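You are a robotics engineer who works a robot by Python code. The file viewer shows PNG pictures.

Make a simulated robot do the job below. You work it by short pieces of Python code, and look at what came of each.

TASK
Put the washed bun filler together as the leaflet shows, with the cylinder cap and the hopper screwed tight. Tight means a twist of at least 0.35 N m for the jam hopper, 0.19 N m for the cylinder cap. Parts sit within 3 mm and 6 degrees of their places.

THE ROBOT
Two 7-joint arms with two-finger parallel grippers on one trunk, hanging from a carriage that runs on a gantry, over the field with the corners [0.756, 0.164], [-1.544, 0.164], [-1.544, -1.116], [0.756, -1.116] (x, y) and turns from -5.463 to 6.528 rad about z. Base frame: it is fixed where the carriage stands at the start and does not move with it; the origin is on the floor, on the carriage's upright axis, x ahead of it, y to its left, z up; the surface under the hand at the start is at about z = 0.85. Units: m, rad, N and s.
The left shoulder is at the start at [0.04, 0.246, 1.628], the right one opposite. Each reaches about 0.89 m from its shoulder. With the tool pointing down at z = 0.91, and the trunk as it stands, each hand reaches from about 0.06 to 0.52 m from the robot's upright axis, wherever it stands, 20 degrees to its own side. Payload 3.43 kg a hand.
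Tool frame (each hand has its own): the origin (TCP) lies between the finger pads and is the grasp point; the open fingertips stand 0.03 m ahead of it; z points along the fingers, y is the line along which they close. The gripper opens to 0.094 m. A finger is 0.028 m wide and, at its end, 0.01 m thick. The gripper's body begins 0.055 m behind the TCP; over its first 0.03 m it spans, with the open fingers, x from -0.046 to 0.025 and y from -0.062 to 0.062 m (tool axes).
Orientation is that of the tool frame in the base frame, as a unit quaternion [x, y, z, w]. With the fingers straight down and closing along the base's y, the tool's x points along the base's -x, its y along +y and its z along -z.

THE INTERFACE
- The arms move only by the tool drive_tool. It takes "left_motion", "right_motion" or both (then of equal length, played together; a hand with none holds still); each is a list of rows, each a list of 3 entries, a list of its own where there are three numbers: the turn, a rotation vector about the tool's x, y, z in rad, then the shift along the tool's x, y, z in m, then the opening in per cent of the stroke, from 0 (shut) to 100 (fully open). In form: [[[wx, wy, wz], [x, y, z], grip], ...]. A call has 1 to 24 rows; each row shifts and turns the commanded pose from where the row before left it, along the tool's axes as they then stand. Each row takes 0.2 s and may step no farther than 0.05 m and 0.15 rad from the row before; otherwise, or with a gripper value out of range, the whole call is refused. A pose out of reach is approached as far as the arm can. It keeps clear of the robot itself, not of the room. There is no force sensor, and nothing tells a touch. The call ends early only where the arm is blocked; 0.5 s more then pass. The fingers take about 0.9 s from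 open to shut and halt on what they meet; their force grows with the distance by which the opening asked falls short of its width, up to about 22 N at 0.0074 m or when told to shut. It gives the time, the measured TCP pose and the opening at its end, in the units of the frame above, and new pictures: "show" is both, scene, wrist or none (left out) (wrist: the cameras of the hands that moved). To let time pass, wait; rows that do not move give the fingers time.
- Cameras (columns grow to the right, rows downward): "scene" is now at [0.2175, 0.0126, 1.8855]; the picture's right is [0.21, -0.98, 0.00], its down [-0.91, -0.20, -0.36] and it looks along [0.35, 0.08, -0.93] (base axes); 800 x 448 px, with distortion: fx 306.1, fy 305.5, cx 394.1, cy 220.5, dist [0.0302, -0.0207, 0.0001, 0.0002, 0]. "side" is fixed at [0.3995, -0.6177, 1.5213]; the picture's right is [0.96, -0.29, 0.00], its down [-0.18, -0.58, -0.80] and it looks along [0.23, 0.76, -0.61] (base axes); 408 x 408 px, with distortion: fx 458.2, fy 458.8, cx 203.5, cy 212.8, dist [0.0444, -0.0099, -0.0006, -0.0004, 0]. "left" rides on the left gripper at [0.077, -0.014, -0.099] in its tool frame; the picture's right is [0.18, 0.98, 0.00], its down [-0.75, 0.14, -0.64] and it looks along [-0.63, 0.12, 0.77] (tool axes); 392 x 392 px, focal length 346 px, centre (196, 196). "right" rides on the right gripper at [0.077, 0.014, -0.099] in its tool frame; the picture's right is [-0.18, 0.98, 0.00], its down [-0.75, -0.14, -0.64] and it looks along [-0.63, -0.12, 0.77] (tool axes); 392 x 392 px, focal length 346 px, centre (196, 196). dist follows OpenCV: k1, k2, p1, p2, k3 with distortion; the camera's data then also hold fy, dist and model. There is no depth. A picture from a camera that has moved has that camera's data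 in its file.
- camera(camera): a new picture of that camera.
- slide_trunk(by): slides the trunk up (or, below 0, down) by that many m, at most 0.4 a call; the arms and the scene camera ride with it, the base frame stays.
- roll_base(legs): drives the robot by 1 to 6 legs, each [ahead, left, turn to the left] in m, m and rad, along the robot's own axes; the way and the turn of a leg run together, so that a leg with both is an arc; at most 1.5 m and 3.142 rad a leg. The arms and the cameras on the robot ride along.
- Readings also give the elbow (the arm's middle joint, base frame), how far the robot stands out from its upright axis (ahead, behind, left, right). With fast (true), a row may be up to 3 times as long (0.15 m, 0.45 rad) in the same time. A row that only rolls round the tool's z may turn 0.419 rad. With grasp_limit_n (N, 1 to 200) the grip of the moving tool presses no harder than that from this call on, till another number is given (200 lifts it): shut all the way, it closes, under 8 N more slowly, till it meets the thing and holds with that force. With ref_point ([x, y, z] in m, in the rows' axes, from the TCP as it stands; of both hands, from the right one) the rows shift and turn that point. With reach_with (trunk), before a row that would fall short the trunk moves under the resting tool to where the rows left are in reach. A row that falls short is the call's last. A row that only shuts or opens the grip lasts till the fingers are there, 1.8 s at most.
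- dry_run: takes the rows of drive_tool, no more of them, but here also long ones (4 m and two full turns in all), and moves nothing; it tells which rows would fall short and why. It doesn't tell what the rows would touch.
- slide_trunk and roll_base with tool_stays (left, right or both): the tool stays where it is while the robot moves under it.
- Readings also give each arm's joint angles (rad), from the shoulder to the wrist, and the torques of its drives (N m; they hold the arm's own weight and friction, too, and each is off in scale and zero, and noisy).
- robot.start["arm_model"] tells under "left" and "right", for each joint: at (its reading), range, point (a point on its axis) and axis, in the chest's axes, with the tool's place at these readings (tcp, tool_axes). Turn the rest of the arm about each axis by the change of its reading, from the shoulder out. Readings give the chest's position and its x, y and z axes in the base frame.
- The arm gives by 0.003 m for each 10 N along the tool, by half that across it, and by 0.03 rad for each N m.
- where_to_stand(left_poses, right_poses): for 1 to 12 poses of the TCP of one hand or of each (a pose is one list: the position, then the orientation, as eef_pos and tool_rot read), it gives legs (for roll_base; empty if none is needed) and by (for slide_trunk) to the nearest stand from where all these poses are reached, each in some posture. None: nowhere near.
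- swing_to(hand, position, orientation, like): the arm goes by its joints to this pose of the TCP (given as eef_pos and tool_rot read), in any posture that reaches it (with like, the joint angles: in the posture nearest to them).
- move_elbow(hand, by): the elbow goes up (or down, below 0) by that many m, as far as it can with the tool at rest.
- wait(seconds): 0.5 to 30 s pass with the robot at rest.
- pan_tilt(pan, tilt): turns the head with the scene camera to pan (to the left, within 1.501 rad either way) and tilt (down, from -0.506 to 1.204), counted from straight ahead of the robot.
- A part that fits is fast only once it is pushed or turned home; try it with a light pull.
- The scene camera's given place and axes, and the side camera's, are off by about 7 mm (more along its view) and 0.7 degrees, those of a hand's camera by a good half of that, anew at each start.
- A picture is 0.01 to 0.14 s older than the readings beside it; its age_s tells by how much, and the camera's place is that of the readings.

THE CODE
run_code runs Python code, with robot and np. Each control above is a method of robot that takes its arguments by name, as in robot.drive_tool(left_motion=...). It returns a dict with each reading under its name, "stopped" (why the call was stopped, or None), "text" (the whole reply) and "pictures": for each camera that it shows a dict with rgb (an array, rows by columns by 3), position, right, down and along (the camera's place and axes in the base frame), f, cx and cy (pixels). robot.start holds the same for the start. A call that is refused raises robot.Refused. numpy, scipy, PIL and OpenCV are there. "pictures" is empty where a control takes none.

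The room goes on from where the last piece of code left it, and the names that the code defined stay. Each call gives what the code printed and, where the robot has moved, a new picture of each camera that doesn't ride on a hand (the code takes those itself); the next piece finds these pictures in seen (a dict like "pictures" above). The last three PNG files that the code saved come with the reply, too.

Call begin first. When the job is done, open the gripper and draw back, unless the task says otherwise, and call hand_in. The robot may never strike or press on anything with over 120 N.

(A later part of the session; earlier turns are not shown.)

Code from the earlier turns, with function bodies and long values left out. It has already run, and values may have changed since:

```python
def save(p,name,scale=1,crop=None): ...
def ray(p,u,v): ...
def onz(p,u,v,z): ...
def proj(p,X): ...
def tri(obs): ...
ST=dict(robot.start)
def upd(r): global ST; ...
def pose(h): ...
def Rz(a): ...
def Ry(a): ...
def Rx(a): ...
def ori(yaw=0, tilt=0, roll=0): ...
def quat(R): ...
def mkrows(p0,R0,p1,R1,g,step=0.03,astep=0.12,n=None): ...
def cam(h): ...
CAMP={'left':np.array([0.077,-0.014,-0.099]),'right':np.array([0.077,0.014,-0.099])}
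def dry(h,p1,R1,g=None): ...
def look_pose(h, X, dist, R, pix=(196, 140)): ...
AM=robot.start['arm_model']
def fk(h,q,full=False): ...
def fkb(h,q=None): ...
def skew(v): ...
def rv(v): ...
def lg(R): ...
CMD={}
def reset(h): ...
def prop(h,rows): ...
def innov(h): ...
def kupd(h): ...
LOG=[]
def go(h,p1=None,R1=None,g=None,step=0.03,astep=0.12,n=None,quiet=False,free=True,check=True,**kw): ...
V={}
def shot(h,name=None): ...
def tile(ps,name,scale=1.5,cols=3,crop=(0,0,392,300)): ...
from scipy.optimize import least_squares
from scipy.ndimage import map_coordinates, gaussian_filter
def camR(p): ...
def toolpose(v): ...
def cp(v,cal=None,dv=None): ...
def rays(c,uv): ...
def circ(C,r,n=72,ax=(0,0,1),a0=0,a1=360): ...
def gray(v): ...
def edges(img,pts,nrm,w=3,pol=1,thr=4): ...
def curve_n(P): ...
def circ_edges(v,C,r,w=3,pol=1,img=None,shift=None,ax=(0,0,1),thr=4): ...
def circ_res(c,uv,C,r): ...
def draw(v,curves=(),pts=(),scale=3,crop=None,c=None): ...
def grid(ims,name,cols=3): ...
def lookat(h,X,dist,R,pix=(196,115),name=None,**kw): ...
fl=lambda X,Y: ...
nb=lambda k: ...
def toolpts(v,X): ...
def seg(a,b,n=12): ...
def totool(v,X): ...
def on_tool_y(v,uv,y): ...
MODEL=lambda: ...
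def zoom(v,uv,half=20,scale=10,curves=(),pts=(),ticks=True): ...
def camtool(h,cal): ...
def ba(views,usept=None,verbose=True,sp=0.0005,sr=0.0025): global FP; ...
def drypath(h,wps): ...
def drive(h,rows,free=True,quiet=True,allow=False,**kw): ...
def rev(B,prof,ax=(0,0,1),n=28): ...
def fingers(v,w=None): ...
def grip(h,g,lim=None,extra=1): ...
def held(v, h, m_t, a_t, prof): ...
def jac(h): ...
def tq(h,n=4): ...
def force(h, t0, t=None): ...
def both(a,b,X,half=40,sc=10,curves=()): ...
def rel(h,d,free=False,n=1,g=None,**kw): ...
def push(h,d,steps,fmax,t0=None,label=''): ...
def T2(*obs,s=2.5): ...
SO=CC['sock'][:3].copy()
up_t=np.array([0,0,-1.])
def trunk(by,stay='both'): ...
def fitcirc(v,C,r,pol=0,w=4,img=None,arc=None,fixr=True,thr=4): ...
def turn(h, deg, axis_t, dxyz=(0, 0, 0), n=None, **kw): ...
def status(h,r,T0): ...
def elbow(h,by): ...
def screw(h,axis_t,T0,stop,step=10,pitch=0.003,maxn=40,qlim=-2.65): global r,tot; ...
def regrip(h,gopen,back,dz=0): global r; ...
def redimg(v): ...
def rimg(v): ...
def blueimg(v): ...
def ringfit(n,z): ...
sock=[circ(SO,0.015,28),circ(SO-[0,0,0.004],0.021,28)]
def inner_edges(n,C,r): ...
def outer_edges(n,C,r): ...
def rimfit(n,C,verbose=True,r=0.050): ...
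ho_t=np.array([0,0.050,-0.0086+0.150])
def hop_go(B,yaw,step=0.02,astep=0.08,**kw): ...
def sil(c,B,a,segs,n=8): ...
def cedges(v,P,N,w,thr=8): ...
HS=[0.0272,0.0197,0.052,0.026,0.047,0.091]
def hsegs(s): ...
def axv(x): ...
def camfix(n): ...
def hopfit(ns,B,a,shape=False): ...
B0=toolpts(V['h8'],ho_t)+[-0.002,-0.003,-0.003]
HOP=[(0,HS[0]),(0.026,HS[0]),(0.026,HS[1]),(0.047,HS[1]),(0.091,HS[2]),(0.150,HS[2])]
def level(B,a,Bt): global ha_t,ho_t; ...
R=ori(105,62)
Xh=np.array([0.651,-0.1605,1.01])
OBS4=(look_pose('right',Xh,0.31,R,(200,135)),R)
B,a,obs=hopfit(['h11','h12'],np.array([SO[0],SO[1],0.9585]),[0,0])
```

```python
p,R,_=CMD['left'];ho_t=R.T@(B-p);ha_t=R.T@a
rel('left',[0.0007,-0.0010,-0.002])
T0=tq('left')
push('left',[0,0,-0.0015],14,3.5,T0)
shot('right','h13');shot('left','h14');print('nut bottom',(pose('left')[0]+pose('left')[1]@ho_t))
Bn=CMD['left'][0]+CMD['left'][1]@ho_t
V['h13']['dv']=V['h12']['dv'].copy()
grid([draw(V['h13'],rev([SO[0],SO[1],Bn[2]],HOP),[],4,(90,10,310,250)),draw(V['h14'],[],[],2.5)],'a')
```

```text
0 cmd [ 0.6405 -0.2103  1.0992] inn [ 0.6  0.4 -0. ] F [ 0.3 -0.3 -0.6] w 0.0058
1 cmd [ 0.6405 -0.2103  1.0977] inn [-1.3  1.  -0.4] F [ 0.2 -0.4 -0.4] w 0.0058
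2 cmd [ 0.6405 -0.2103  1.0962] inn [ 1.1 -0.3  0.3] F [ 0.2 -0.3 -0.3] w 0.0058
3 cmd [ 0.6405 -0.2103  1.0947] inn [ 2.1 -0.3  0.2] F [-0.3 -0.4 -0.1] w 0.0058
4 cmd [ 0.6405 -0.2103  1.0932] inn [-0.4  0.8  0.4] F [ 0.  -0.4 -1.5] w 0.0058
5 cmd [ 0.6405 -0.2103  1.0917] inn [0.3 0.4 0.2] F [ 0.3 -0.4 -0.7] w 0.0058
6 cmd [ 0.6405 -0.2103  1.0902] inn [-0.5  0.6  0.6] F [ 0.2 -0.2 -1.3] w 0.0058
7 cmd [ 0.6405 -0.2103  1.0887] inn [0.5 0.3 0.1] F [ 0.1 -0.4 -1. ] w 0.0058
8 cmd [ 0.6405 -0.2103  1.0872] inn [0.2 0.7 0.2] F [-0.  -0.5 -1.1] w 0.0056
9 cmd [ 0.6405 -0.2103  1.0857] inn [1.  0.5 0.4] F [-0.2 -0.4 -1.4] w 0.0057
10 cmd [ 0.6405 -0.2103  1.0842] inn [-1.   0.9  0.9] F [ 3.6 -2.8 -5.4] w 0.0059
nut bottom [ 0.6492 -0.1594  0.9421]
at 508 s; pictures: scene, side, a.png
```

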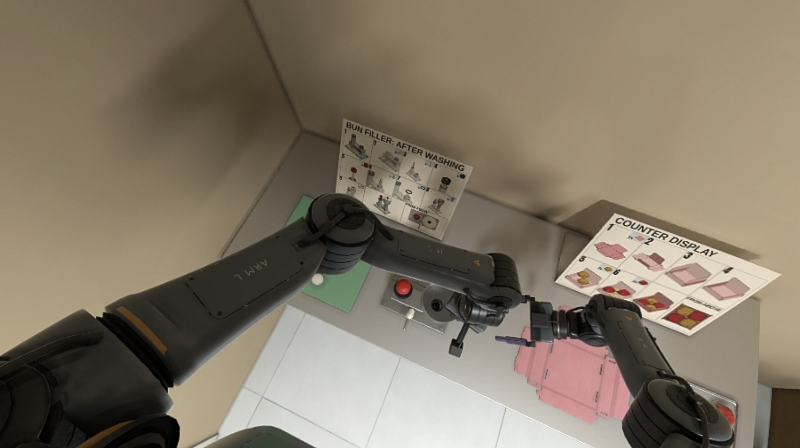

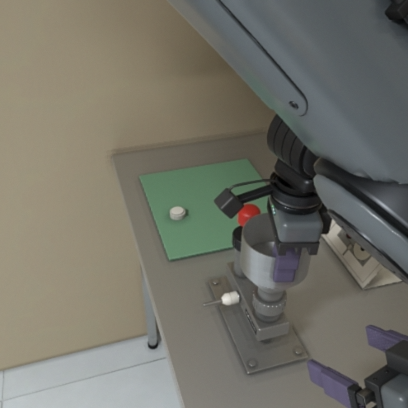

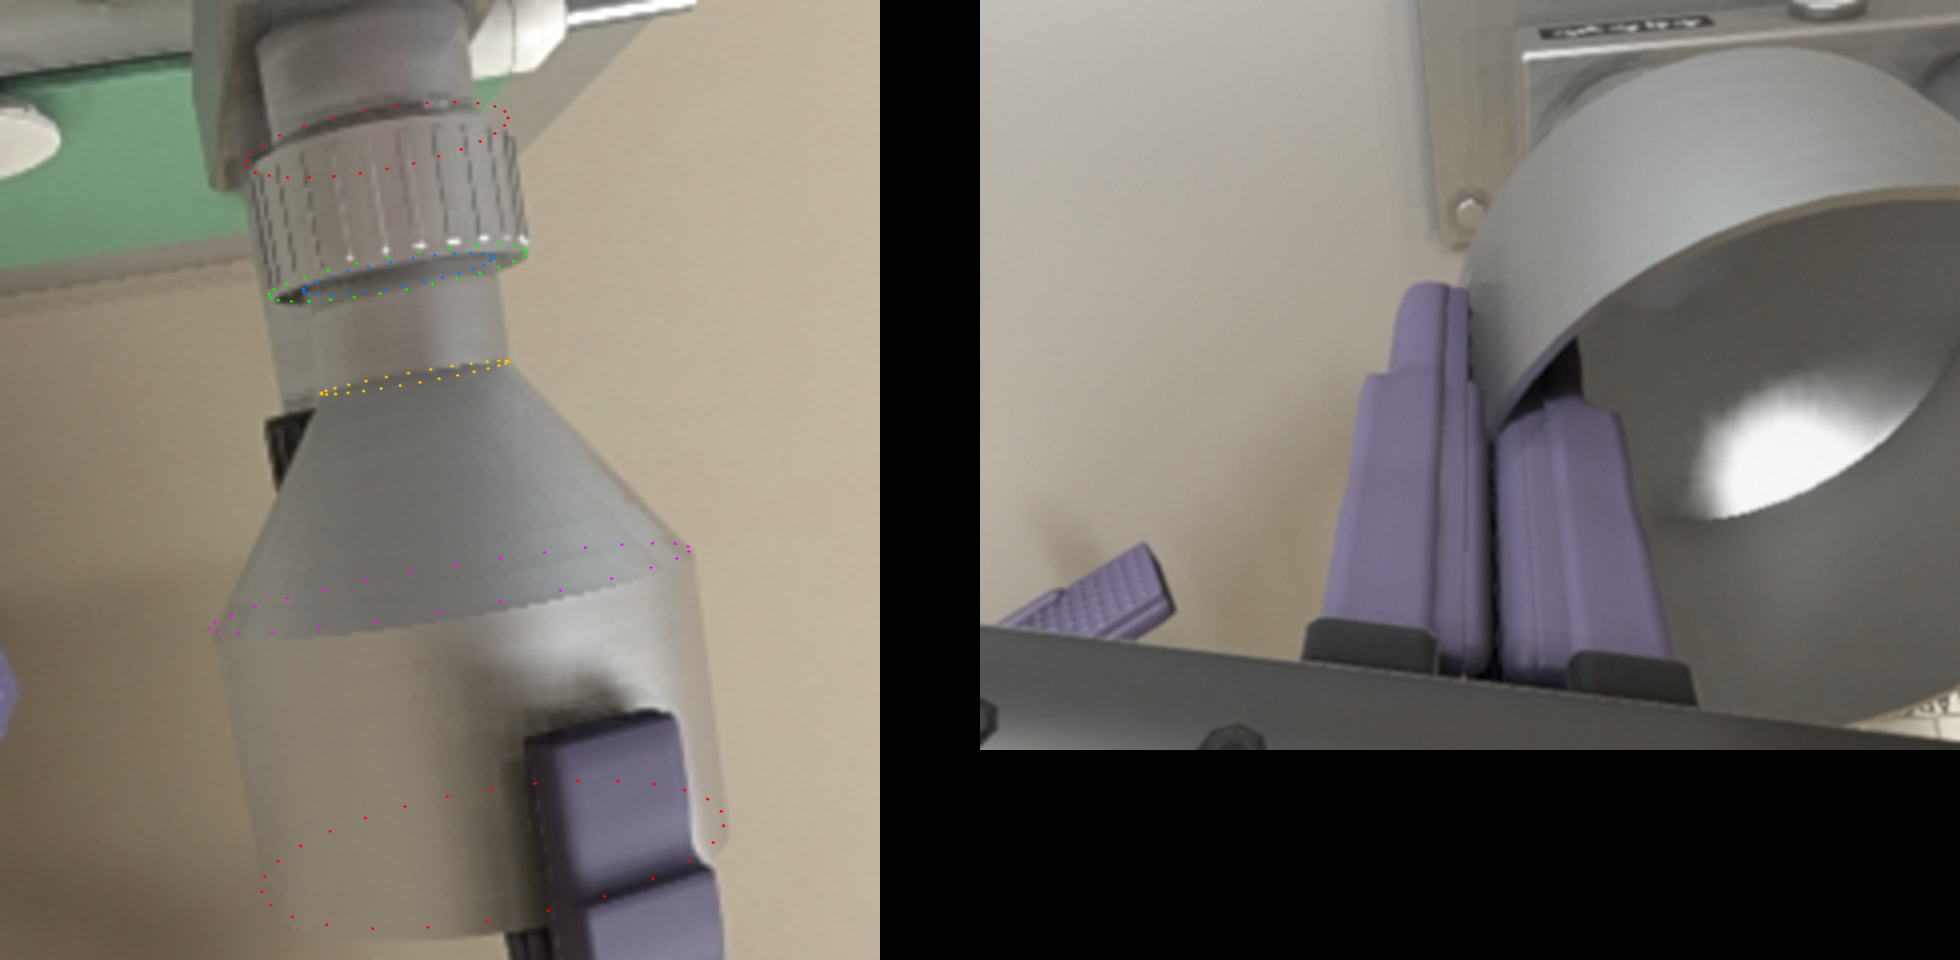

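```python
def links(h,q):
    m=AM[h];R=np.eye(3);t=np.zeros(3);pts=[];axs=[];Rs=[]
    for i in range(7):
        a=np.array(m['axis'][i]);a=a/np.linalg.norm(a);p=np.array(m['point'][i])
        pts.append(R@p+t);axs.append(R@a)
        Ri=rv(a*(q[i]-m['at'][i]));t=R@(p-Ri@p)+t;R=R@Ri;Rs.append(R)
    return pts,axs,Rs
def gfeat(h,q,j):
    pts,axs,Rs=links(h,q);w=np.cross([0,0,1.],axs[j])
    return np.r_[[w@(pts[i]-pts[j]) for i in range(j+1,7)],np.concatenate([0.1*w@Rs[i] for i in range(j,7)]),1.]
D=[l for l in LOG if l[0]=='left' and l[5]];print(len(D))
GW=[]
for j in range(7):
    X=np.array([gfeat('left',l[3],j) for l in D]);y=np.array([l[4][j] for l in D]);w=np.ones(len(y))
    for it in range(5):
        b=np.linalg.solve((X*w[:,None]).T@X+1e-4*np.eye(X.shape[1]),(X*w[:,None]).T@y);e=y-X@b;s=1.5*np.median(np.abs(e));w=1/(1+(e/(2*s))**2)
    GW.append(b);print(j,round(s,3),end='; ')
def gres(h='left',t=None):
    q=ST[h+'_joint angles'];t=np.array(ST[h+'_joint torques']) if t is None else t
    return t-np.array([gfeat(h,q,j)@GW[j] for j in range(7)])
WS=np.array([.35,.35,.2,.2,.06,.06,.03])
def wrench(t=None):
    J=jac('left');A=np.vstack([J.T/WS[:,None],np.diag([0,0,0,1/0.6,1/0.6,0])]);b=np.r_[gres('left',t)/WS,np.zeros(6)]
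    W=np.linalg.lstsq(A,b,rcond=None)[0];d=pose('left')[0]-SO
    return W,W[5]+d[0]*W[1]-d[1]*W[0]
def hstat(r):
    W,M=wrench();d=pose('left')[0]-SO;er=np.r_[d[:2],0]/np.hypot(*d[:2]);et=np.cross([0,0,1],er)
    print('cz %.4f'%CMD['left'][0][2],'inn',np.round(r['inn'][:3]*1000,1),np.round(np.degrees(r['inn'][3:]),1),'Fr %.1f Ft %.1f Fz %.1f'%(W[:3]@er,W[:3]@et,W[2]),'Mz %.2f twist %.2f'%(W[5],M),'q7',ST['left_joint angles'][6],'w',ST['left_gripper_width'])
    return W,M
print()
r=rel('left',[-0.0003,0.0002,0]);hstat(r)
htot=0
for i in range(9):
    r=turn('left',10,ho_t,(0,0,-0.0001),n=2);htot+=10;print(htot,end=' ');W,M=hstat(r)
    if abs(M)>0.45 or np.linalg.norm(W[:3])>16: break
shot('right','h13');shot('left','h14');V['h13']['dv']=V['h12']['dv'].copy()
grid([draw(V['h13'],rev([SO[0],SO[1],0.942],HOP),[],4,(90,10,310,250)),draw(V['h14'],[],[],2.5)],'a')
```

```text
95
0 0.382; 1 0.359; 2 0.191; 3 0.214; 4 0.111; 5 0.097; 6 0.042; 
cz 1.0842 inn [-0.7  0.7  0.9] [0.  0.1 0.3] Fr 0.8 Ft 2.6 Fz -1.0 Mz -0.16 twist -0.03 q7 2.637 w 0.0059
10 cz 1.0841 inn [-0.3  0.3  0.6] [0.  0.1 0.6] Fr -0.1 Ft 2.5 Fz -2.3 Mz -0.25 twist -0.12 q7 2.524 w 0.0059
20 cz 1.0840 inn [0.4 1.  1.7] [0.1 0.1 0.2] Fr 0.4 Ft 2.3 Fz -1.7 Mz -0.16 twist -0.05 q7 2.389 w 0.0059
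30 cz 1.0839 inn [-0.8  1.3  0.5] [-0.  0.  0.] Fr 1.0 Ft 4.3 Fz -2.6 Mz -0.23 twist -0.01 q7 2.251 w 0.0059
40 cz 1.0838 inn [0.7 1.9 2.1] [-0.   0.3  0. ] Fr 0.8 Ft 2.6 Fz -0.7 Mz -0.22 twist -0.09 q7 2.126 w 0.0058
50 cz 1.0837 inn [1.4 0.1 1.1] [0.  0.1 0. ] Fr 1.4 Ft 2.4 Fz -0.9 Mz -0.19 twist -0.07 q7 1.988 w 0.0059
60 cz 1.0836 inn [2.1 1.4 1.6] [0.1 0.1 0.2] Fr 2.2 Ft 1.3 Fz -0.2 Mz -0.22 twist -0.15 q7 1.841 w 0.0058
70 cz 1.0835 inn [2.3 1.  1.7] [0.  0.1 0.1] Fr 3.0 Ft 3.6 Fz -0.9 Mz -0.13 twist 0.04 q7 1.703 w 0.0059
80 cz 1.0834 inn [2.7 0.  2.6] [ 0.2 -0.   0.2] Fr 2.6 Ft 1.7 Fz -2.3 Mz -0.15 twist -0.07 q7 1.546 w 0.0058
90 cz 1.0833 inn [1.8 1.1 0.9] [0.1 0.3 0. ] Fr 3.8 Ft -0.0 Fz -1.1 Mz -0.15 twist -0.15 q7 1.395 w 0.0058
at 515 s; pictures: scene, side, a.png
```

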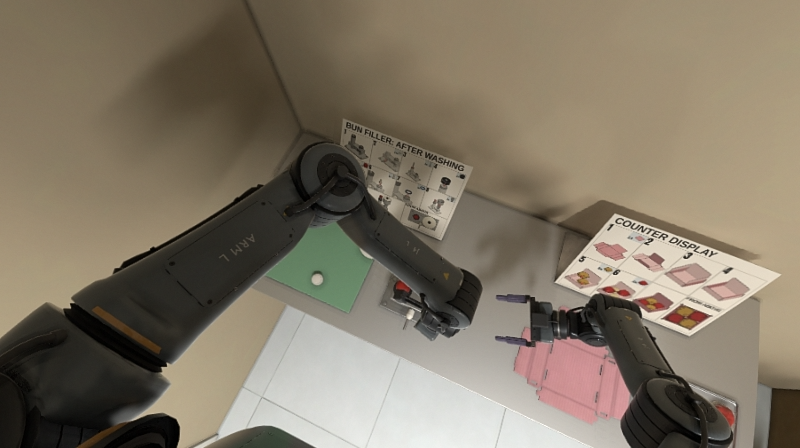

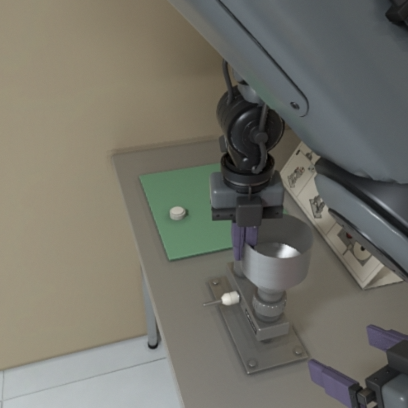

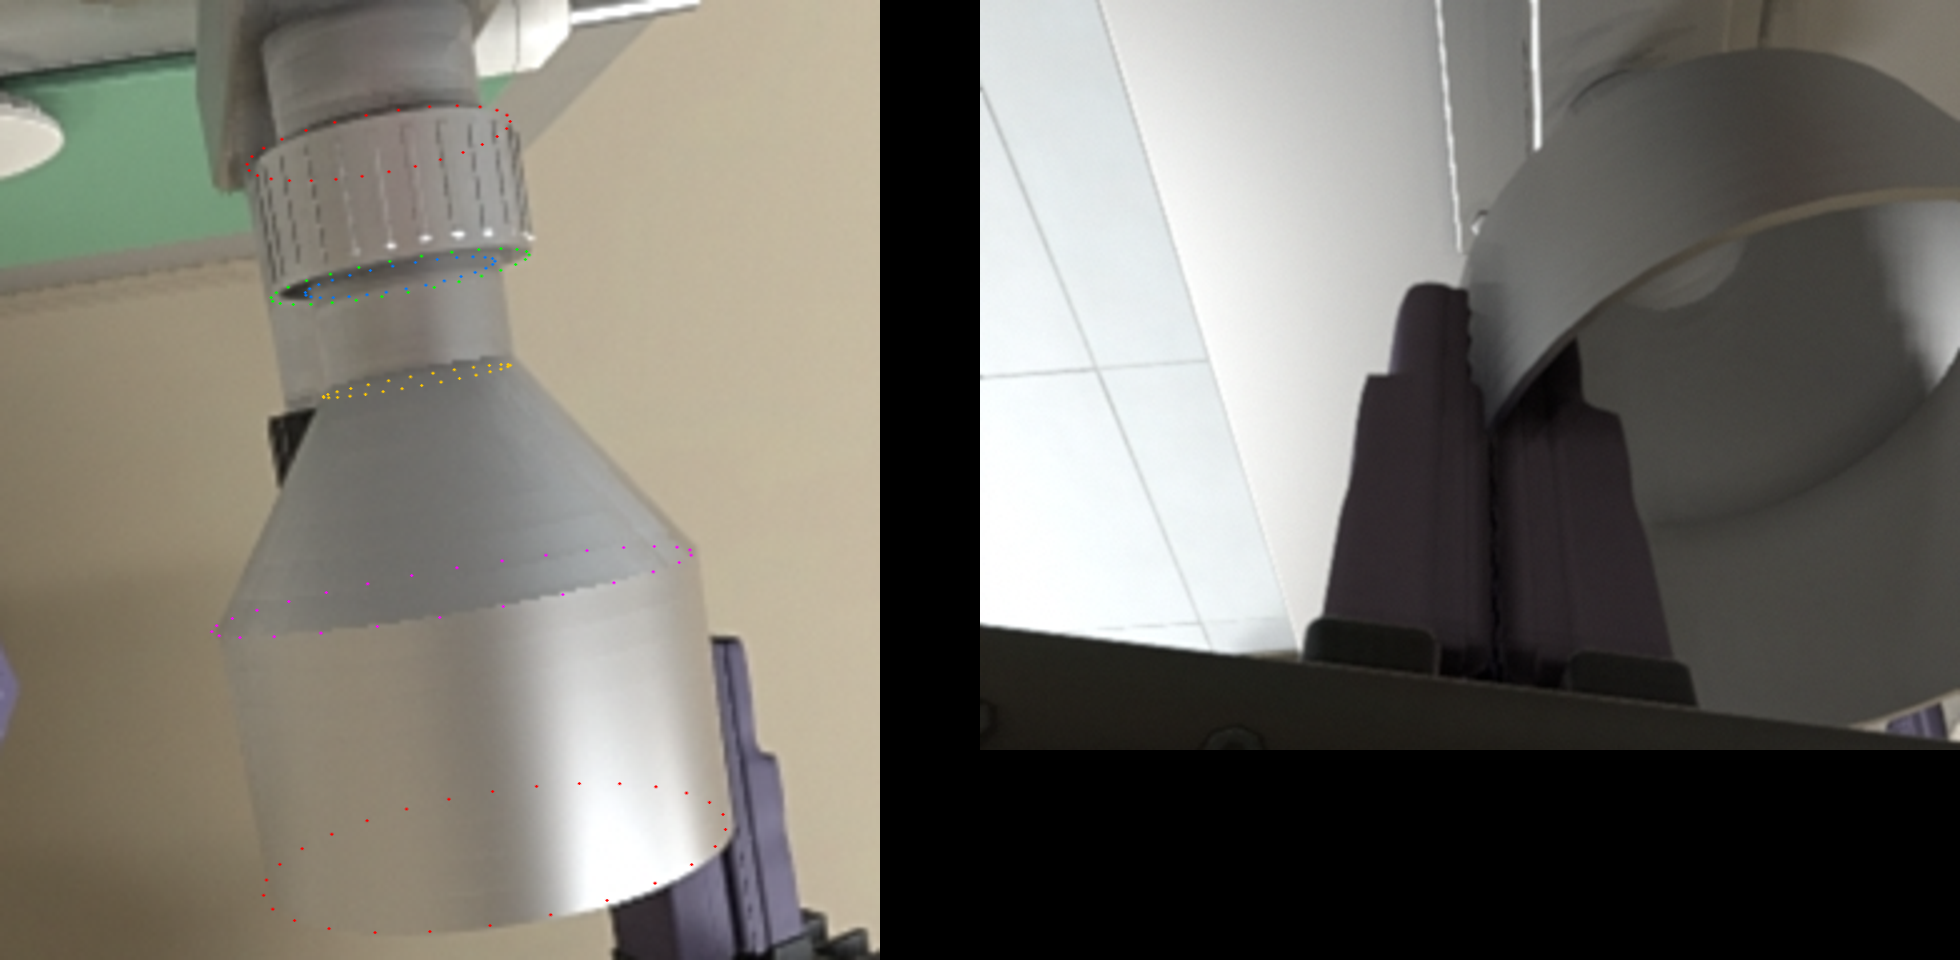

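```python
def hscrew(stop=0.33,step=10,maxn=40,qlim=-2.6):
    global htot,r
    prev=0
    for i in range(maxn):
        y=r['inn'][:3];d=np.clip(np.r_[0.25*y[:2],0.2*(y[2]-0.0006)],-0.0005,0.0005)-[0,0,0.003*step/360]
        r=turn('left',step,ho_t,d,n=max(1,int(np.ceil(step/5))));htot+=step;print(htot,end=' ');W,M=hstat(r)
        if M<-stop: return 'twist'
        if np.linalg.norm(W[:3])>16: return 'force'
        if ST['left_joint angles'][6]<qlim: return 'limit'
    return 'count'
def hlook(z):
    shot('right','h13');shot('left','h14');V['h13']['dv']=V['h12']['dv'].copy()
    grid([draw(V['h13'],rev([SO[0],SO[1],z],HOP),[],4,(90,10,310,250)),draw(V['h14'],[],[],2.5)],'a')
print(hscrew(maxn=21));hlook(0.940)
```

```text
100 cz 1.0833 inn [ 2.3 -0.9  1.6] [0.2 0.2 0.2] Fr 2.4 Ft -0.1 Fz -2.2 Mz -0.12 twist -0.13 q7 1.234 w 0.0058
110 cz 1.0834 inn [ 1.1 -0.3  1.8] [ 0.5  0.4 -0. ] Fr 2.3 Ft 0.1 Fz -0.7 Mz -0.20 twist -0.20 q7 1.035 w 0.0058
120 cz 1.0836 inn [ 0.4 -0.8  1.5] [ 0.4  0.  -0.1] Fr 2.7 Ft 0.6 Fz 0.5 Mz -0.10 twist -0.08 q7 0.829 w 0.0058
130 cz 1.0837 inn [ 0.5 -0.7  0.8] [0.5 0.2 0.2] Fr 0.6 Ft 2.1 Fz 0.2 Mz -0.20 twist -0.10 q7 0.648 w 0.0058
140 cz 1.0836 inn [ 0.4 -1.   0.4] [0.5 0.2 0.1] Fr 3.9 Ft 1.7 Fz 2.2 Mz -0.20 twist -0.11 q7 0.438 w 0.0058
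150 cz 1.0835 inn [ 0.3 -1.1 -0. ] [ 0.7  0.1 -0.2] Fr 0.4 Ft 1.4 Fz -1.0 Mz -0.22 twist -0.15 q7 0.243 w 0.0058
160 cz 1.0833 inn [-0.1 -0.9  1. ] [ 0.8 -0.1  0. ] Fr -0.5 Ft 1.1 Fz -2.0 Mz -0.08 twist -0.02 q7 0.037 w 0.0058
170 cz 1.0833 inn [-0.2 -0.2 -0.1] [ 0.5 -0.  -0.2] Fr -1.0 Ft -0.0 Fz -0.9 Mz -0.03 twist -0.03 q7 -0.14 w 0.0058
180 cz 1.0831 inn [-1.2  0.1  1.7] [ 0.7 -0.1 -0.1] Fr 2.0 Ft 1.2 Fz 0.9 Mz -0.08 twist -0.02 q7 -0.349 w 0.0058
190 cz 1.0832 inn [-0.1 -1.4  1. ] [ 0.8 -0.1 -0.1] Fr 0.1 Ft 0.9 Fz 0.1 Mz -0.03 twist 0.01 q7 -0.548 w 0.0058
200 cz 1.0832 inn [-0.2 -0.4  1.5] [ 1.  -0.3 -0.3] Fr 1.0 Ft 0.2 Fz 0.2 Mz 0.07 twist 0.08 q7 -0.757 w 0.0055
210 cz 1.0833 inn [-1.1 -1.4  0.9] [ 0.7 -0.2  0.1] Fr 1.4 Ft 0.6 Fz -0.7 Mz 0.11 twist 0.14 q7 -0.927 w 0.0055
220 cz 1.0833 inn [ 0.5 -1.8 -0.3] [ 0.5 -0.2 -0.2] Fr 1.8 Ft 0.3 Fz -0.7 Mz -0.00 twist 0.01 q7 -1.134 w 0.0055
230 cz 1.0830 inn [-0.9 -1.   1.3] [ 0.6 -0.3 -0.5] Fr 1.4 Ft -1.2 Fz -1.0 Mz 0.10 twist 0.04 q7 -1.288 w 0.0055
240 cz 1.0831 inn [-1.8  0.5  0.8] [ 0.5 -0.4 -0.3] Fr 1.7 Ft -1.5 Fz -1.3 Mz 0.04 twist -0.03 q7 -1.477 w 0.0055
250 cz 1.0830 inn [-1.8  0.2  0.2] [ 0.5 -0.3 -0.1] Fr 2.5 Ft -1.6 Fz -2.6 Mz 0.04 twist -0.03 q7 -1.66 w 0.0055
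260 cz 1.0829 inn [-0.3 -0.9  1.7] [ 0.5 -0.4 -0.4] Fr 3.4 Ft -3.4 Fz -4.5 Mz 0.07 twist -0.10 q7 -1.852 w 0.0055
270 cz 1.0830 inn [-0.6  0.3  1.3] [ 0.3 -0.4 -0.2] Fr 3.7 Ft -1.9 Fz -2.9 Mz 0.00 twist -0.09 q7 -2.033 w 0.0055
280 cz 1.0831 inn [-0.4  0.8 -0.3] [ 0.4 -0.5 -0.2] Fr 5.2 Ft -2.6 Fz -3.0 Mz 0.06 twist -0.07 q7 -2.213 w 0.0055
290 cz 1.0828 inn [-1.   0.4  0.5] [ 0.3 -0.5 -0.4] Fr 5.0 Ft -2.0 Fz -2.9 Mz 0.05 twist -0.05 q7 -2.398 w 0.0055
300 cz 1.0827 inn [-1.   2.7  0.7] [ 0.3 -0.4 -0.2] Fr 5.4 Ft -0.8 Fz -3.1 Mz -0.02 twist -0.05 q7 -2.527 w 0.0055
count
at 531 s; pictures: scene, side, a.png
```

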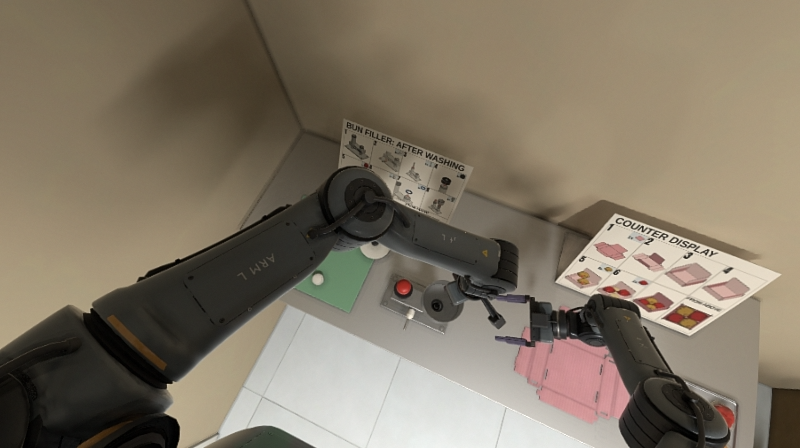

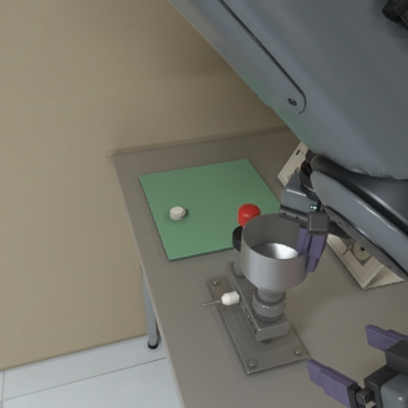

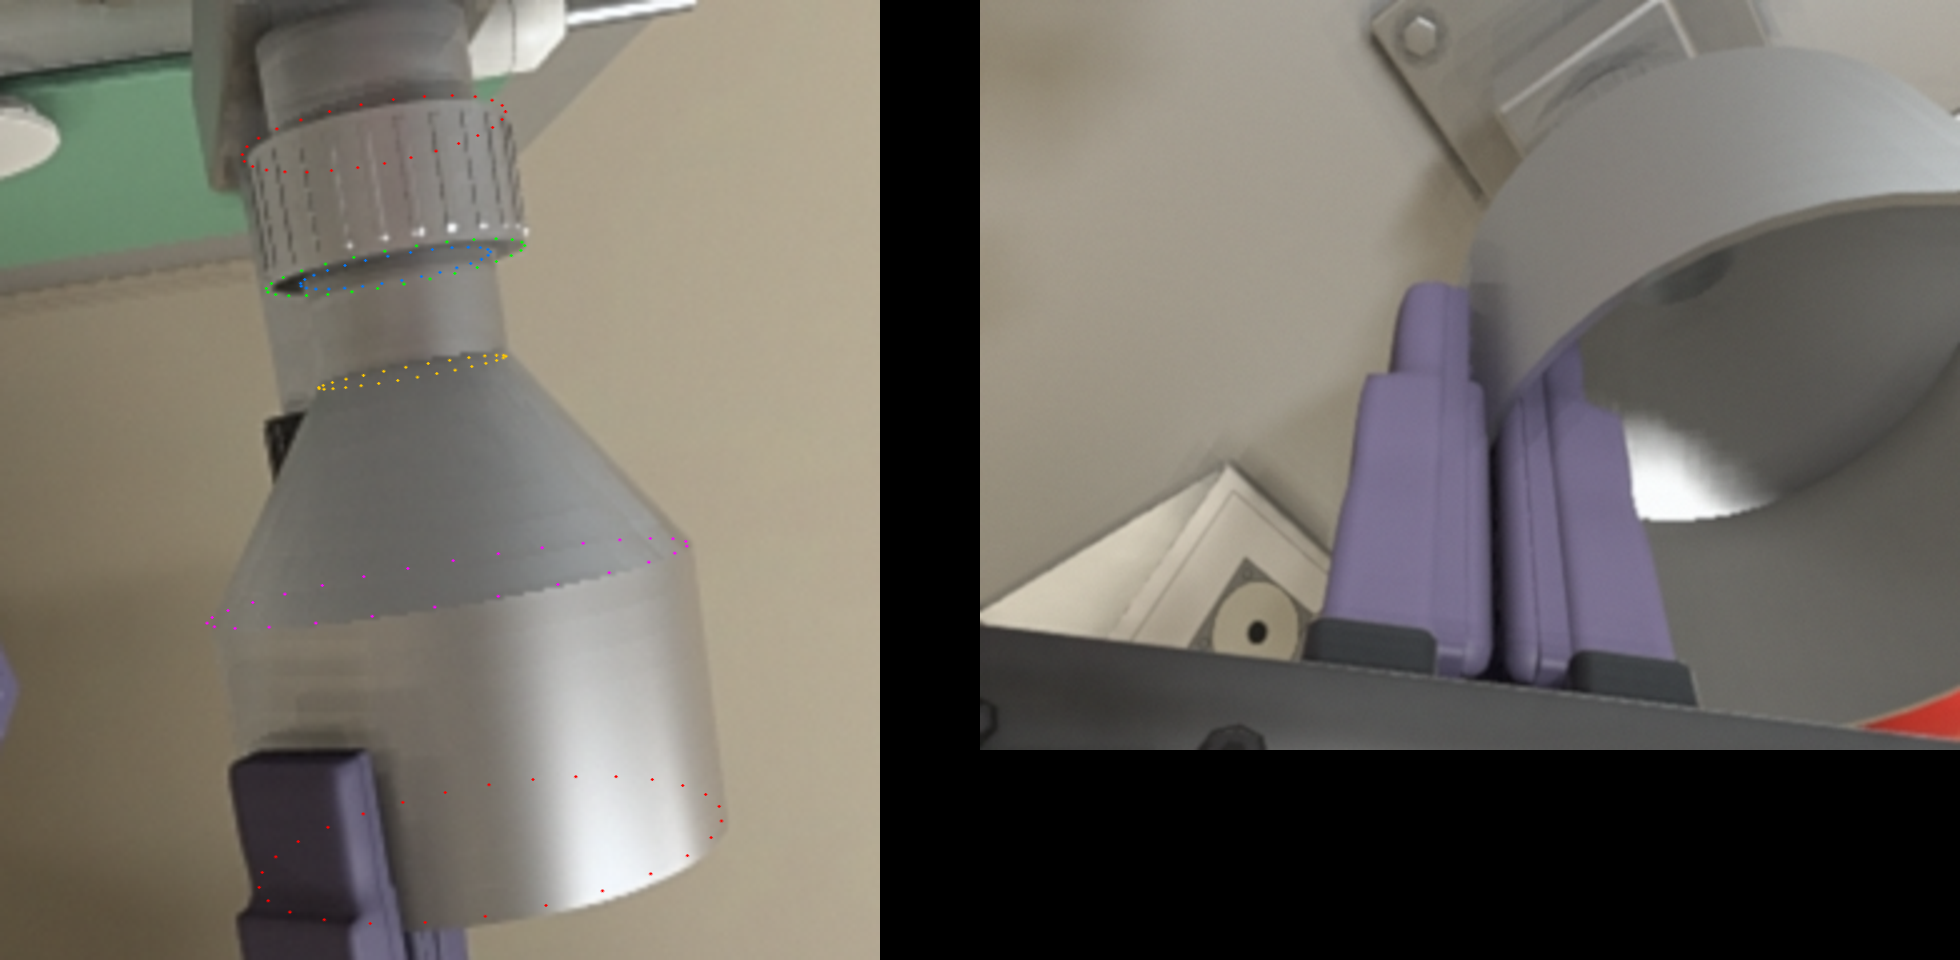

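```python
AX=np.array([SO[0],SO[1],0])
def hregrip(zrim,yaw=-15):
    global ho_t,r
    grip('left',24,None,2)
    rel('left',[0,0,0.058],n=4,free=True)
    p,R,_=CMD['left'];y0=np.degrees(np.arctan2(-R[1,0],-R[0,0]));back=(yaw-y0)%360
    if back<30 and ST['left_joint angles'][6]<0: back+=360
    turn('left',-back,[0,0.05,0],n=int(back/8)+1);kupd('left')
    R=ori(yaw);ho_t=np.array([0,0.0493,0])
    go('left',AX-R@ho_t+[0,0,zrim+0.04],R)
    shot('left','h15');C,r_,E=rimfit('h15',AX+[0,0,zrim])
    grid([draw(V['h15'],[circ(AX+[0,0,zrim],0.05,60),fingers(V['h15'])],[E],3)],'b')
    return C
C=hregrip(1.090)
```

```text
left width 0.0228 inn [-0.5  0.6 -1. ]
left cmd [ 0.6386 -0.2086  1.1301] meas-cmd mm [ 1.4 -1.3  0.2] deg [0.13 0.1  0.18] w 0.0228 q [1.117, -0.119, -1.799, 1.337, -1.299, -0.4, 2.765] t 542.6
h15 rim [ 0.6523 -0.1614  1.09  ] r 0.0503 sd 0.2 47 tool [-0.0009  0.0493  0.0401]
at 543 s; pictures: scene, side, b.png
```

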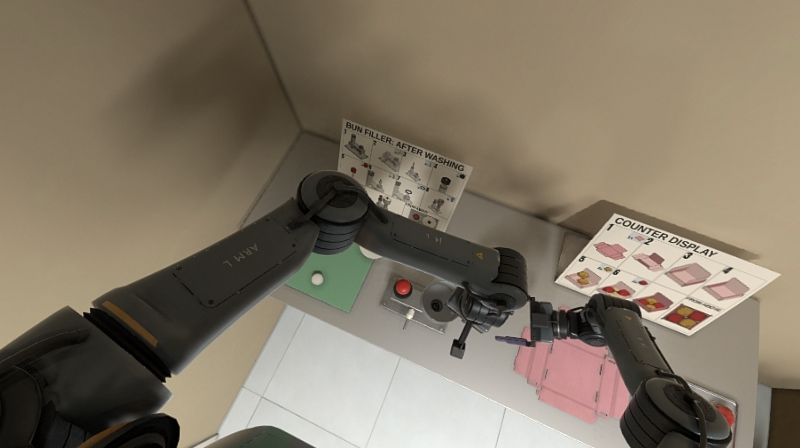

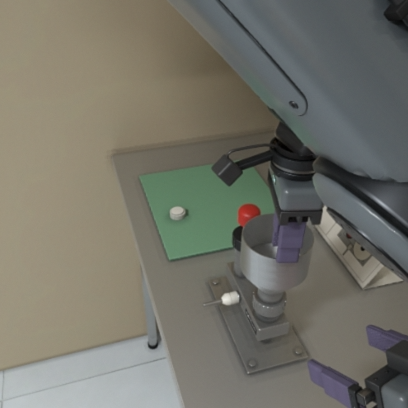

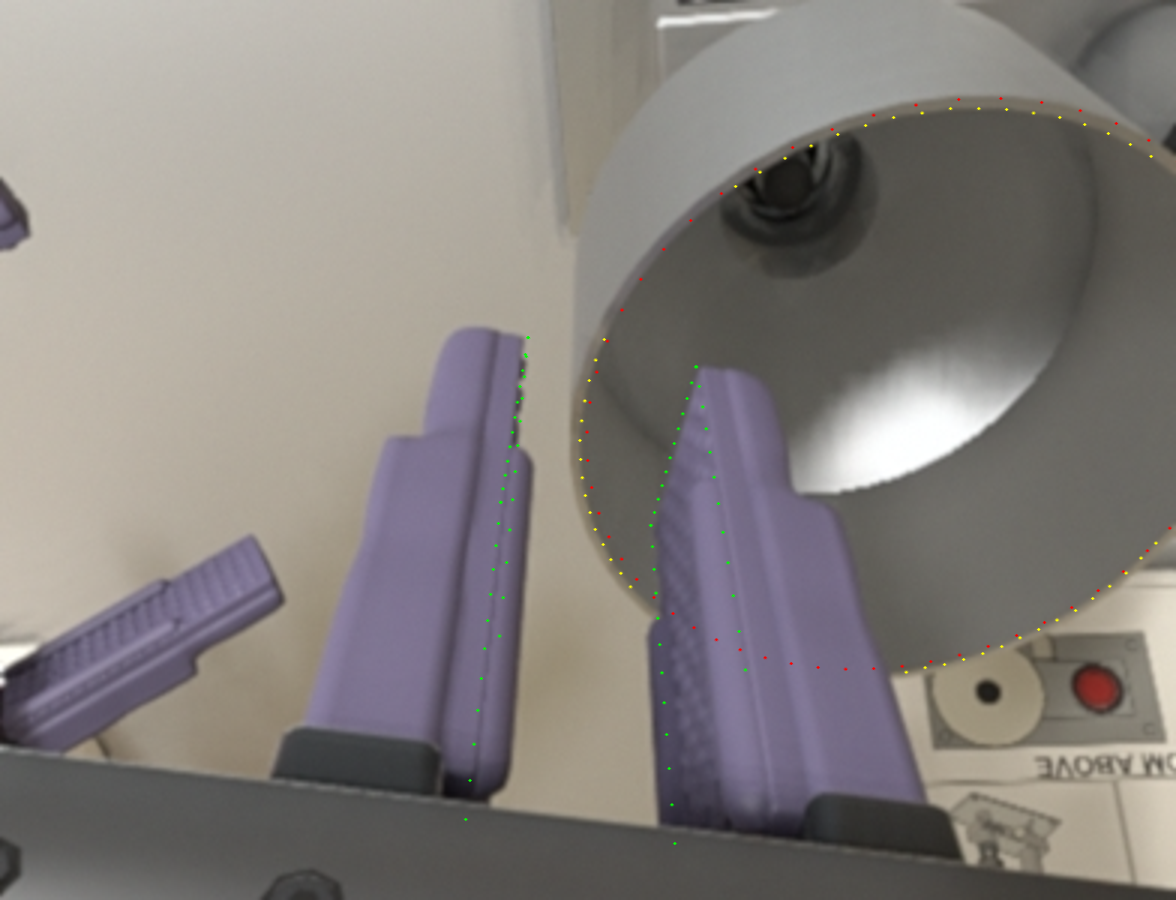

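```python
def hpinch(zrim):
    global r
    rel('left',[0,0,zrim-0.008-CMD['left'][0][2]],n=5,free=True)
    grip('left',12,None,1);r=grip('left',0,None,3);hstat(r)
hpinch(1.091)
print(hscrew(maxn=30));hlook(0.938)
```

```text
left width 0.0117 inn [-0.1  0.  -0.7]
left width 0.0056 inn [ 0.1 -0.5 -0.8]
cz 1.0825 inn [ 0.1 -0.5 -0.8] [-0.  -0.2 -0.2] Fr -1.0 Ft -2.0 Fz -0.4 Mz 0.08 twist -0.02 q7 2.663 w 0.0056
310 cz 1.0821 inn [0.8 0.5 0.6] [-0.1 -0.  -0.3] Fr -1.7 Ft -0.8 Fz -0.1 Mz -0.06 twist -0.10 q7 2.529 w 0.0056
320 cz 1.0820 inn [-0.6 -1.1  0.7] [-0.2  0.  -0.1] Fr -2.2 Ft 0.6 Fz -2.2 Mz -0.08 twist -0.05 q7 2.398 w 0.0056
330 cz 1.0820 inn [-0.1 -0.   0.3] [-0.3  0.1 -0.1] Fr -2.5 Ft -2.3 Fz -1.0 Mz -0.02 twist -0.13 q7 2.264 w 0.0056
340 cz 1.0818 inn [ 0.4 -0.9  0.5] [-0.2 -0.1  0.1] Fr -2.5 Ft -1.3 Fz 0.3 Mz -0.00 twist -0.07 q7 2.129 w 0.0056
350 cz 1.0817 inn [-0.4 -0.8 -0. ] [-0.2 -0.1 -0.3] Fr -1.1 Ft 1.4 Fz -2.0 Mz -0.06 twist 0.00 q7 1.998 w 0.0056
360 cz 1.0815 inn [0.1 0.5 0.9] [-0.1  0.1  0.3] Fr -1.1 Ft 0.6 Fz -0.2 Mz 0.03 twist 0.06 q7 1.857 w 0.0056
370 cz 1.0815 inn [-0.2  0.8  0.3] [-0.2  0.2  0. ] Fr -0.6 Ft -3.0 Fz 1.6 Mz 0.08 twist -0.07 q7 1.705 w 0.0056
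380 cz 1.0813 inn [-1.5  1.1  1.3] [-0.2 -0.3 -0.1] Fr -0.7 Ft -2.4 Fz -0.2 Mz -0.02 twist -0.14 q7 1.559 w 0.0056
390 cz 1.0814 inn [0.6 0.1 0.9] [-0.2 -0.   0.2] Fr -0.6 Ft -2.3 Fz -1.6 Mz -0.01 twist -0.12 q7 1.379 w 0.0056
400 cz 1.0814 inn [-0.1 -0.6 -0.3] [-0.3 -0.2 -0.3] Fr -0.9 Ft -0.8 Fz -0.1 Mz 0.03 twist -0.01 q7 1.21 w 0.0056
410 cz 1.0811 inn [ 0.5 -0.1  1.5] [-0.2 -0.1 -0.3] Fr -1.6 Ft -0.2 Fz -1.2 Mz 0.07 twist 0.07 q7 1.011 w 0.0056
420 cz 1.0812 inn [-1.5  0.7  0.5] [-0.   0.2 -0.3] Fr -0.6 Ft -1.0 Fz -2.5 Mz 0.09 twist 0.05 q7 0.806 w 0.0056
430 cz 1.0811 inn [-0.6 -0.7  1.2] [ 0.1  0.1 -0.1] Fr -0.7 Ft -0.9 Fz -4.2 Mz -0.01 twist -0.05 q7 0.641 w 0.0056
440 cz 1.0811 inn [-0.8 -0.4  0.2] [0.  0.1 0.2] Fr -0.3 Ft -0.7 Fz -1.1 Mz -0.07 twist -0.10 q7 0.445 w 0.0056
450 cz 1.0810 inn [ 0.6 -0.3  0.8] [-0.   0.1 -0. ] Fr -0.5 Ft -0.6 Fz 1.2 Mz 0.12 twist 0.09 q7 0.229 w 0.0056
460 cz 1.0809 inn [-1.1  1.2  0.5] [0.1 0.1 0.1] Fr -3.4 Ft -1.6 Fz -3.7 Mz -0.04 twist -0.11 q7 0.049 w 0.0056
470 cz 1.0808 inn [1.6 1.7 1.1] [-0.   0.1 -0.3] Fr -1.5 Ft -0.2 Fz 0.2 Mz 0.01 twist 0.00 q7 -0.157 w 0.0056
480 cz 1.0808 inn [ 0.3  0.2 -0.7] [ 0.1 -0.1 -0.1] Fr -1.4 Ft -1.1 Fz -1.6 Mz -0.02 twist -0.08 q7 -0.34 w 0.0056
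490 cz 1.0805 inn [0.1 0.5 0.7] [-0.   0.1 -0.1] Fr 0.1 Ft 0.9 Fz 0.4 Mz 0.05 twist 0.10 q7 -0.55 w 0.0056
500 cz 1.0804 inn [-0.4 -1.1  0.1] [-0.1 -0.   0.1] Fr 1.2 Ft 1.3 Fz 1.1 Mz 0.01 twist 0.08 q7 -0.744 w 0.0056
510 cz 1.0802 inn [-0.7  0.9  0.2] [ 0.  -0.2 -0. ] Fr 0.6 Ft -0.3 Fz -1.7 Mz 0.05 twist 0.03 q7 -0.925 w 0.0056
520 cz 1.0801 inn [ 0.  -0.2  0.8] [-0.  -0.1 -0. ] Fr 0.0 Ft -3.3 Fz -6.5 Mz -0.05 twist -0.22 q7 -1.114 w 0.0056
530 cz 1.0800 inn [ 0.4 -0.4  0.3] [-0.1 -0.1 -0.2] Fr -1.6 Ft 2.4 Fz 0.1 Mz -0.06 twist 0.06 q7 -1.271 w 0.0056
540 cz 1.0799 inn [0.8 0.5 1.2] [ 0.2 -0.1  0. ] Fr -1.1 Ft -1.4 Fz -1.3 Mz -0.10 twist -0.17 q7 -1.464 w 0.0056
550 cz 1.0799 inn [ 0.6 -0.1 -0.4] [ 0.1 -0.1  0. ] Fr 0.2 Ft -1.6 Fz -1.9 Mz 0.04 twist -0.03 q7 -1.649 w 0.0056
560 cz 1.0796 inn [0.1 1.2 0.6] [ 0.1 -0.   0.1] Fr 0.7 Ft -1.9 Fz -1.3 Mz 0.05 twist -0.04 q7 -1.836 w 0.0056
570 cz 1.0795 inn [ 0.2 -0.1  1.6] [-0.  -0.  -0.2] Fr -0.8 Ft -0.4 Fz -1.3 Mz -0.02 twist -0.04 q7 -2.018 w 0.0056
580 cz 1.0797 inn [ 0.8 -0.   0.1] [ 0.  -0.1 -0.4] Fr 2.4 Ft -1.2 Fz -5.5 Mz 0.01 twist -0.05 q7 -2.203 w 0.0056
590 cz 1.0795 inn [-0.1  0.1  0.6] [-0.  -0.  -0.1] Fr 1.5 Ft -1.0 Fz -5.3 Mz -0.08 twist -0.13 q7 -2.374 w 0.0056
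600 cz 1.0794 inn [ 0.3 -0.9  0. ] [-0.  -0.1 -0.2] Fr 1.6 Ft -0.5 Fz -5.3 Mz -0.05 twist -0.07 q7 -2.506 w 0.0056
count
at 569 s; pictures: scene, side, a.png
```

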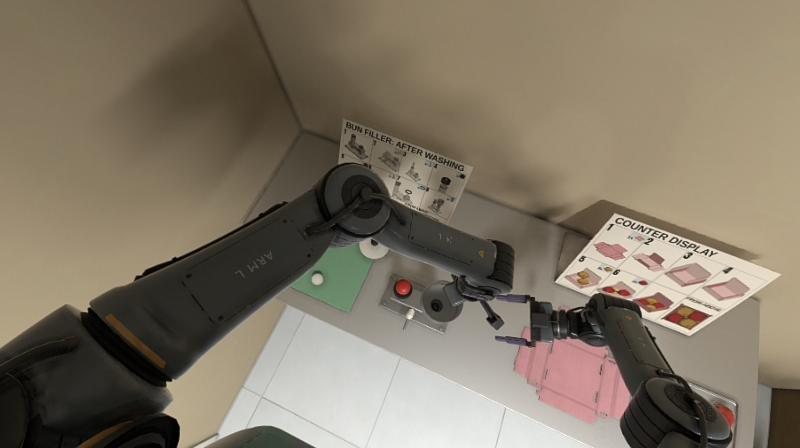

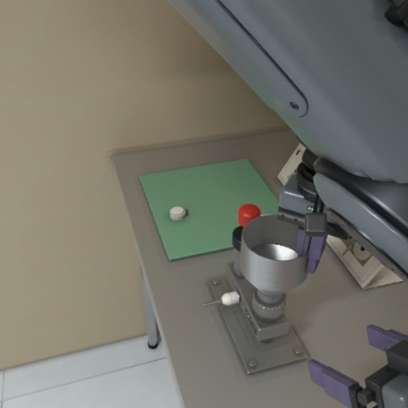

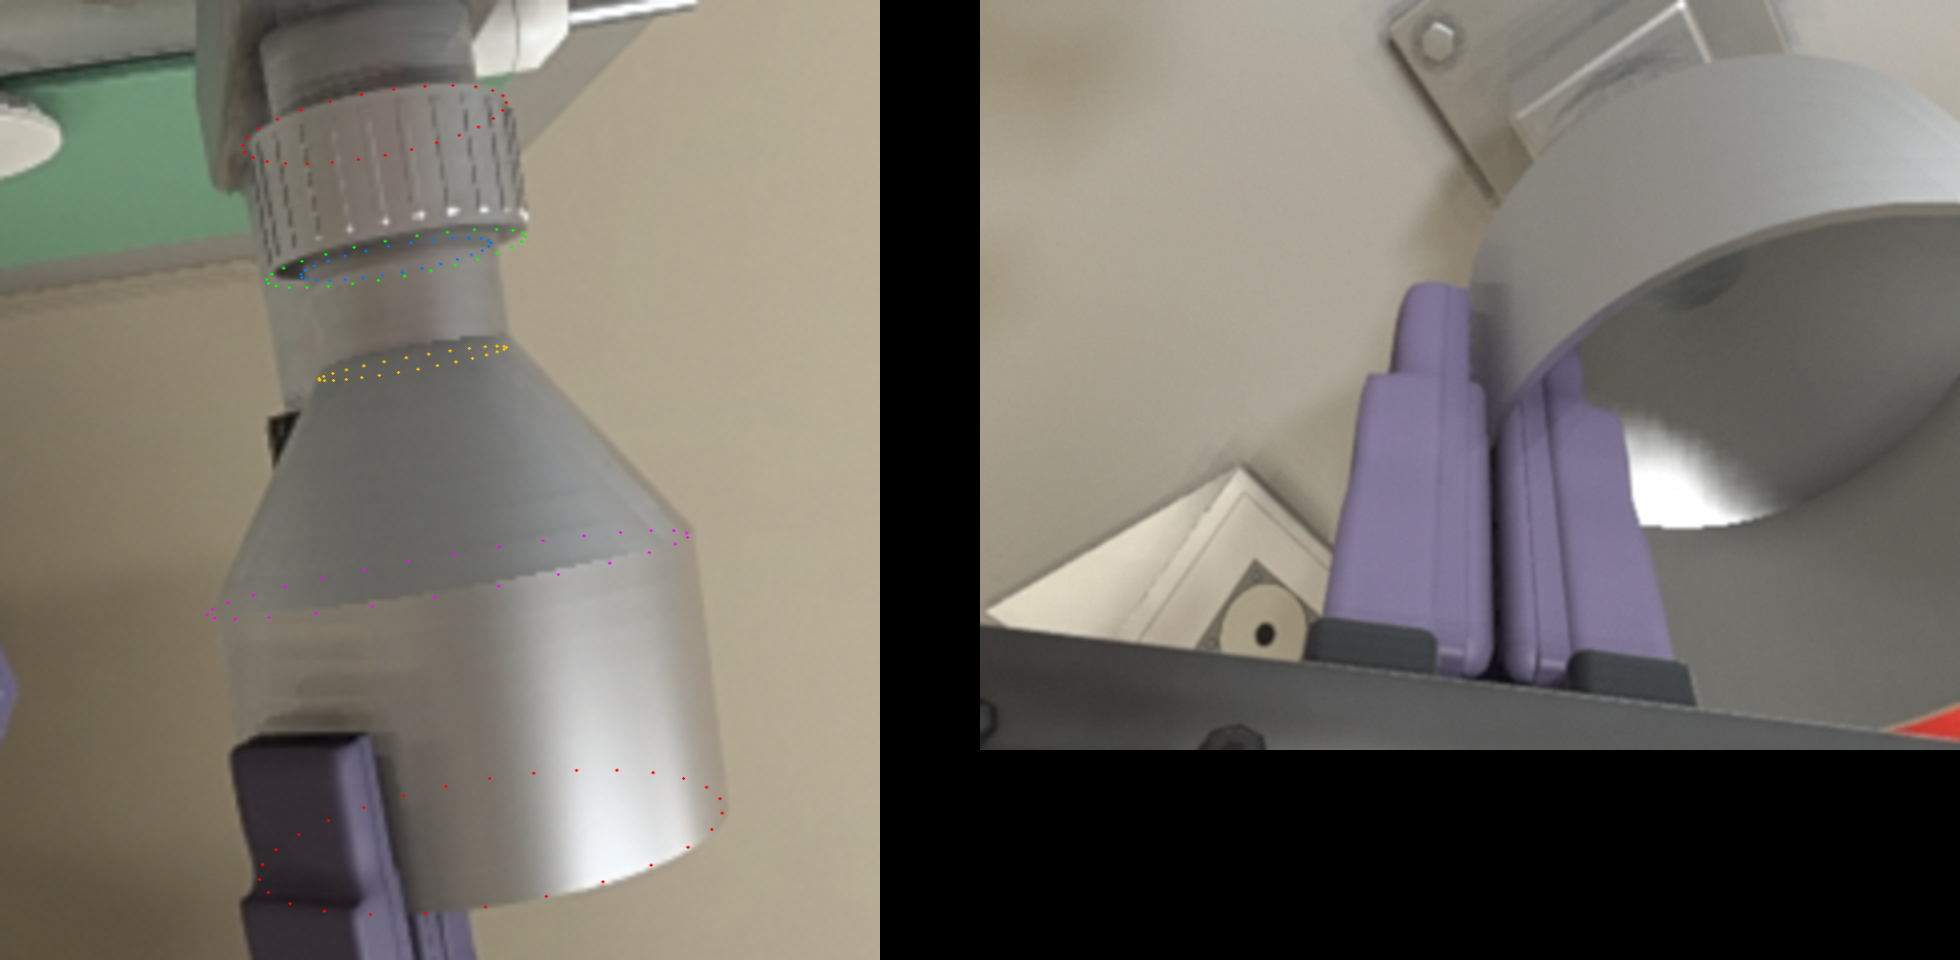

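```python
import inspect
C=hregrip(1.087);print(C, ST['left_joint angles'])
```

```text
left width 0.023 inn [ 0.5  0.3 -0.9]
left cmd [ 0.6385 -0.208   1.1273] meas-cmd mm [1.2 0.6 1.1] deg [ 0.1  -0.13 -0.29] w 0.023 q [1.11, -0.119, -1.799, 1.328, -1.295, -0.407, 2.747] t 580.5
h15 rim [ 0.6523 -0.1604  1.087 ] r 0.0508 sd 0.19 47 tool [-0.0007  0.0493  0.0406]
[ 0.6523 -0.1604  1.087 ] [1.11, -0.119, -1.799, 1.328, -1.295, -0.407, 2.747]
at 580 s; pictures: scene, side, b.png
```

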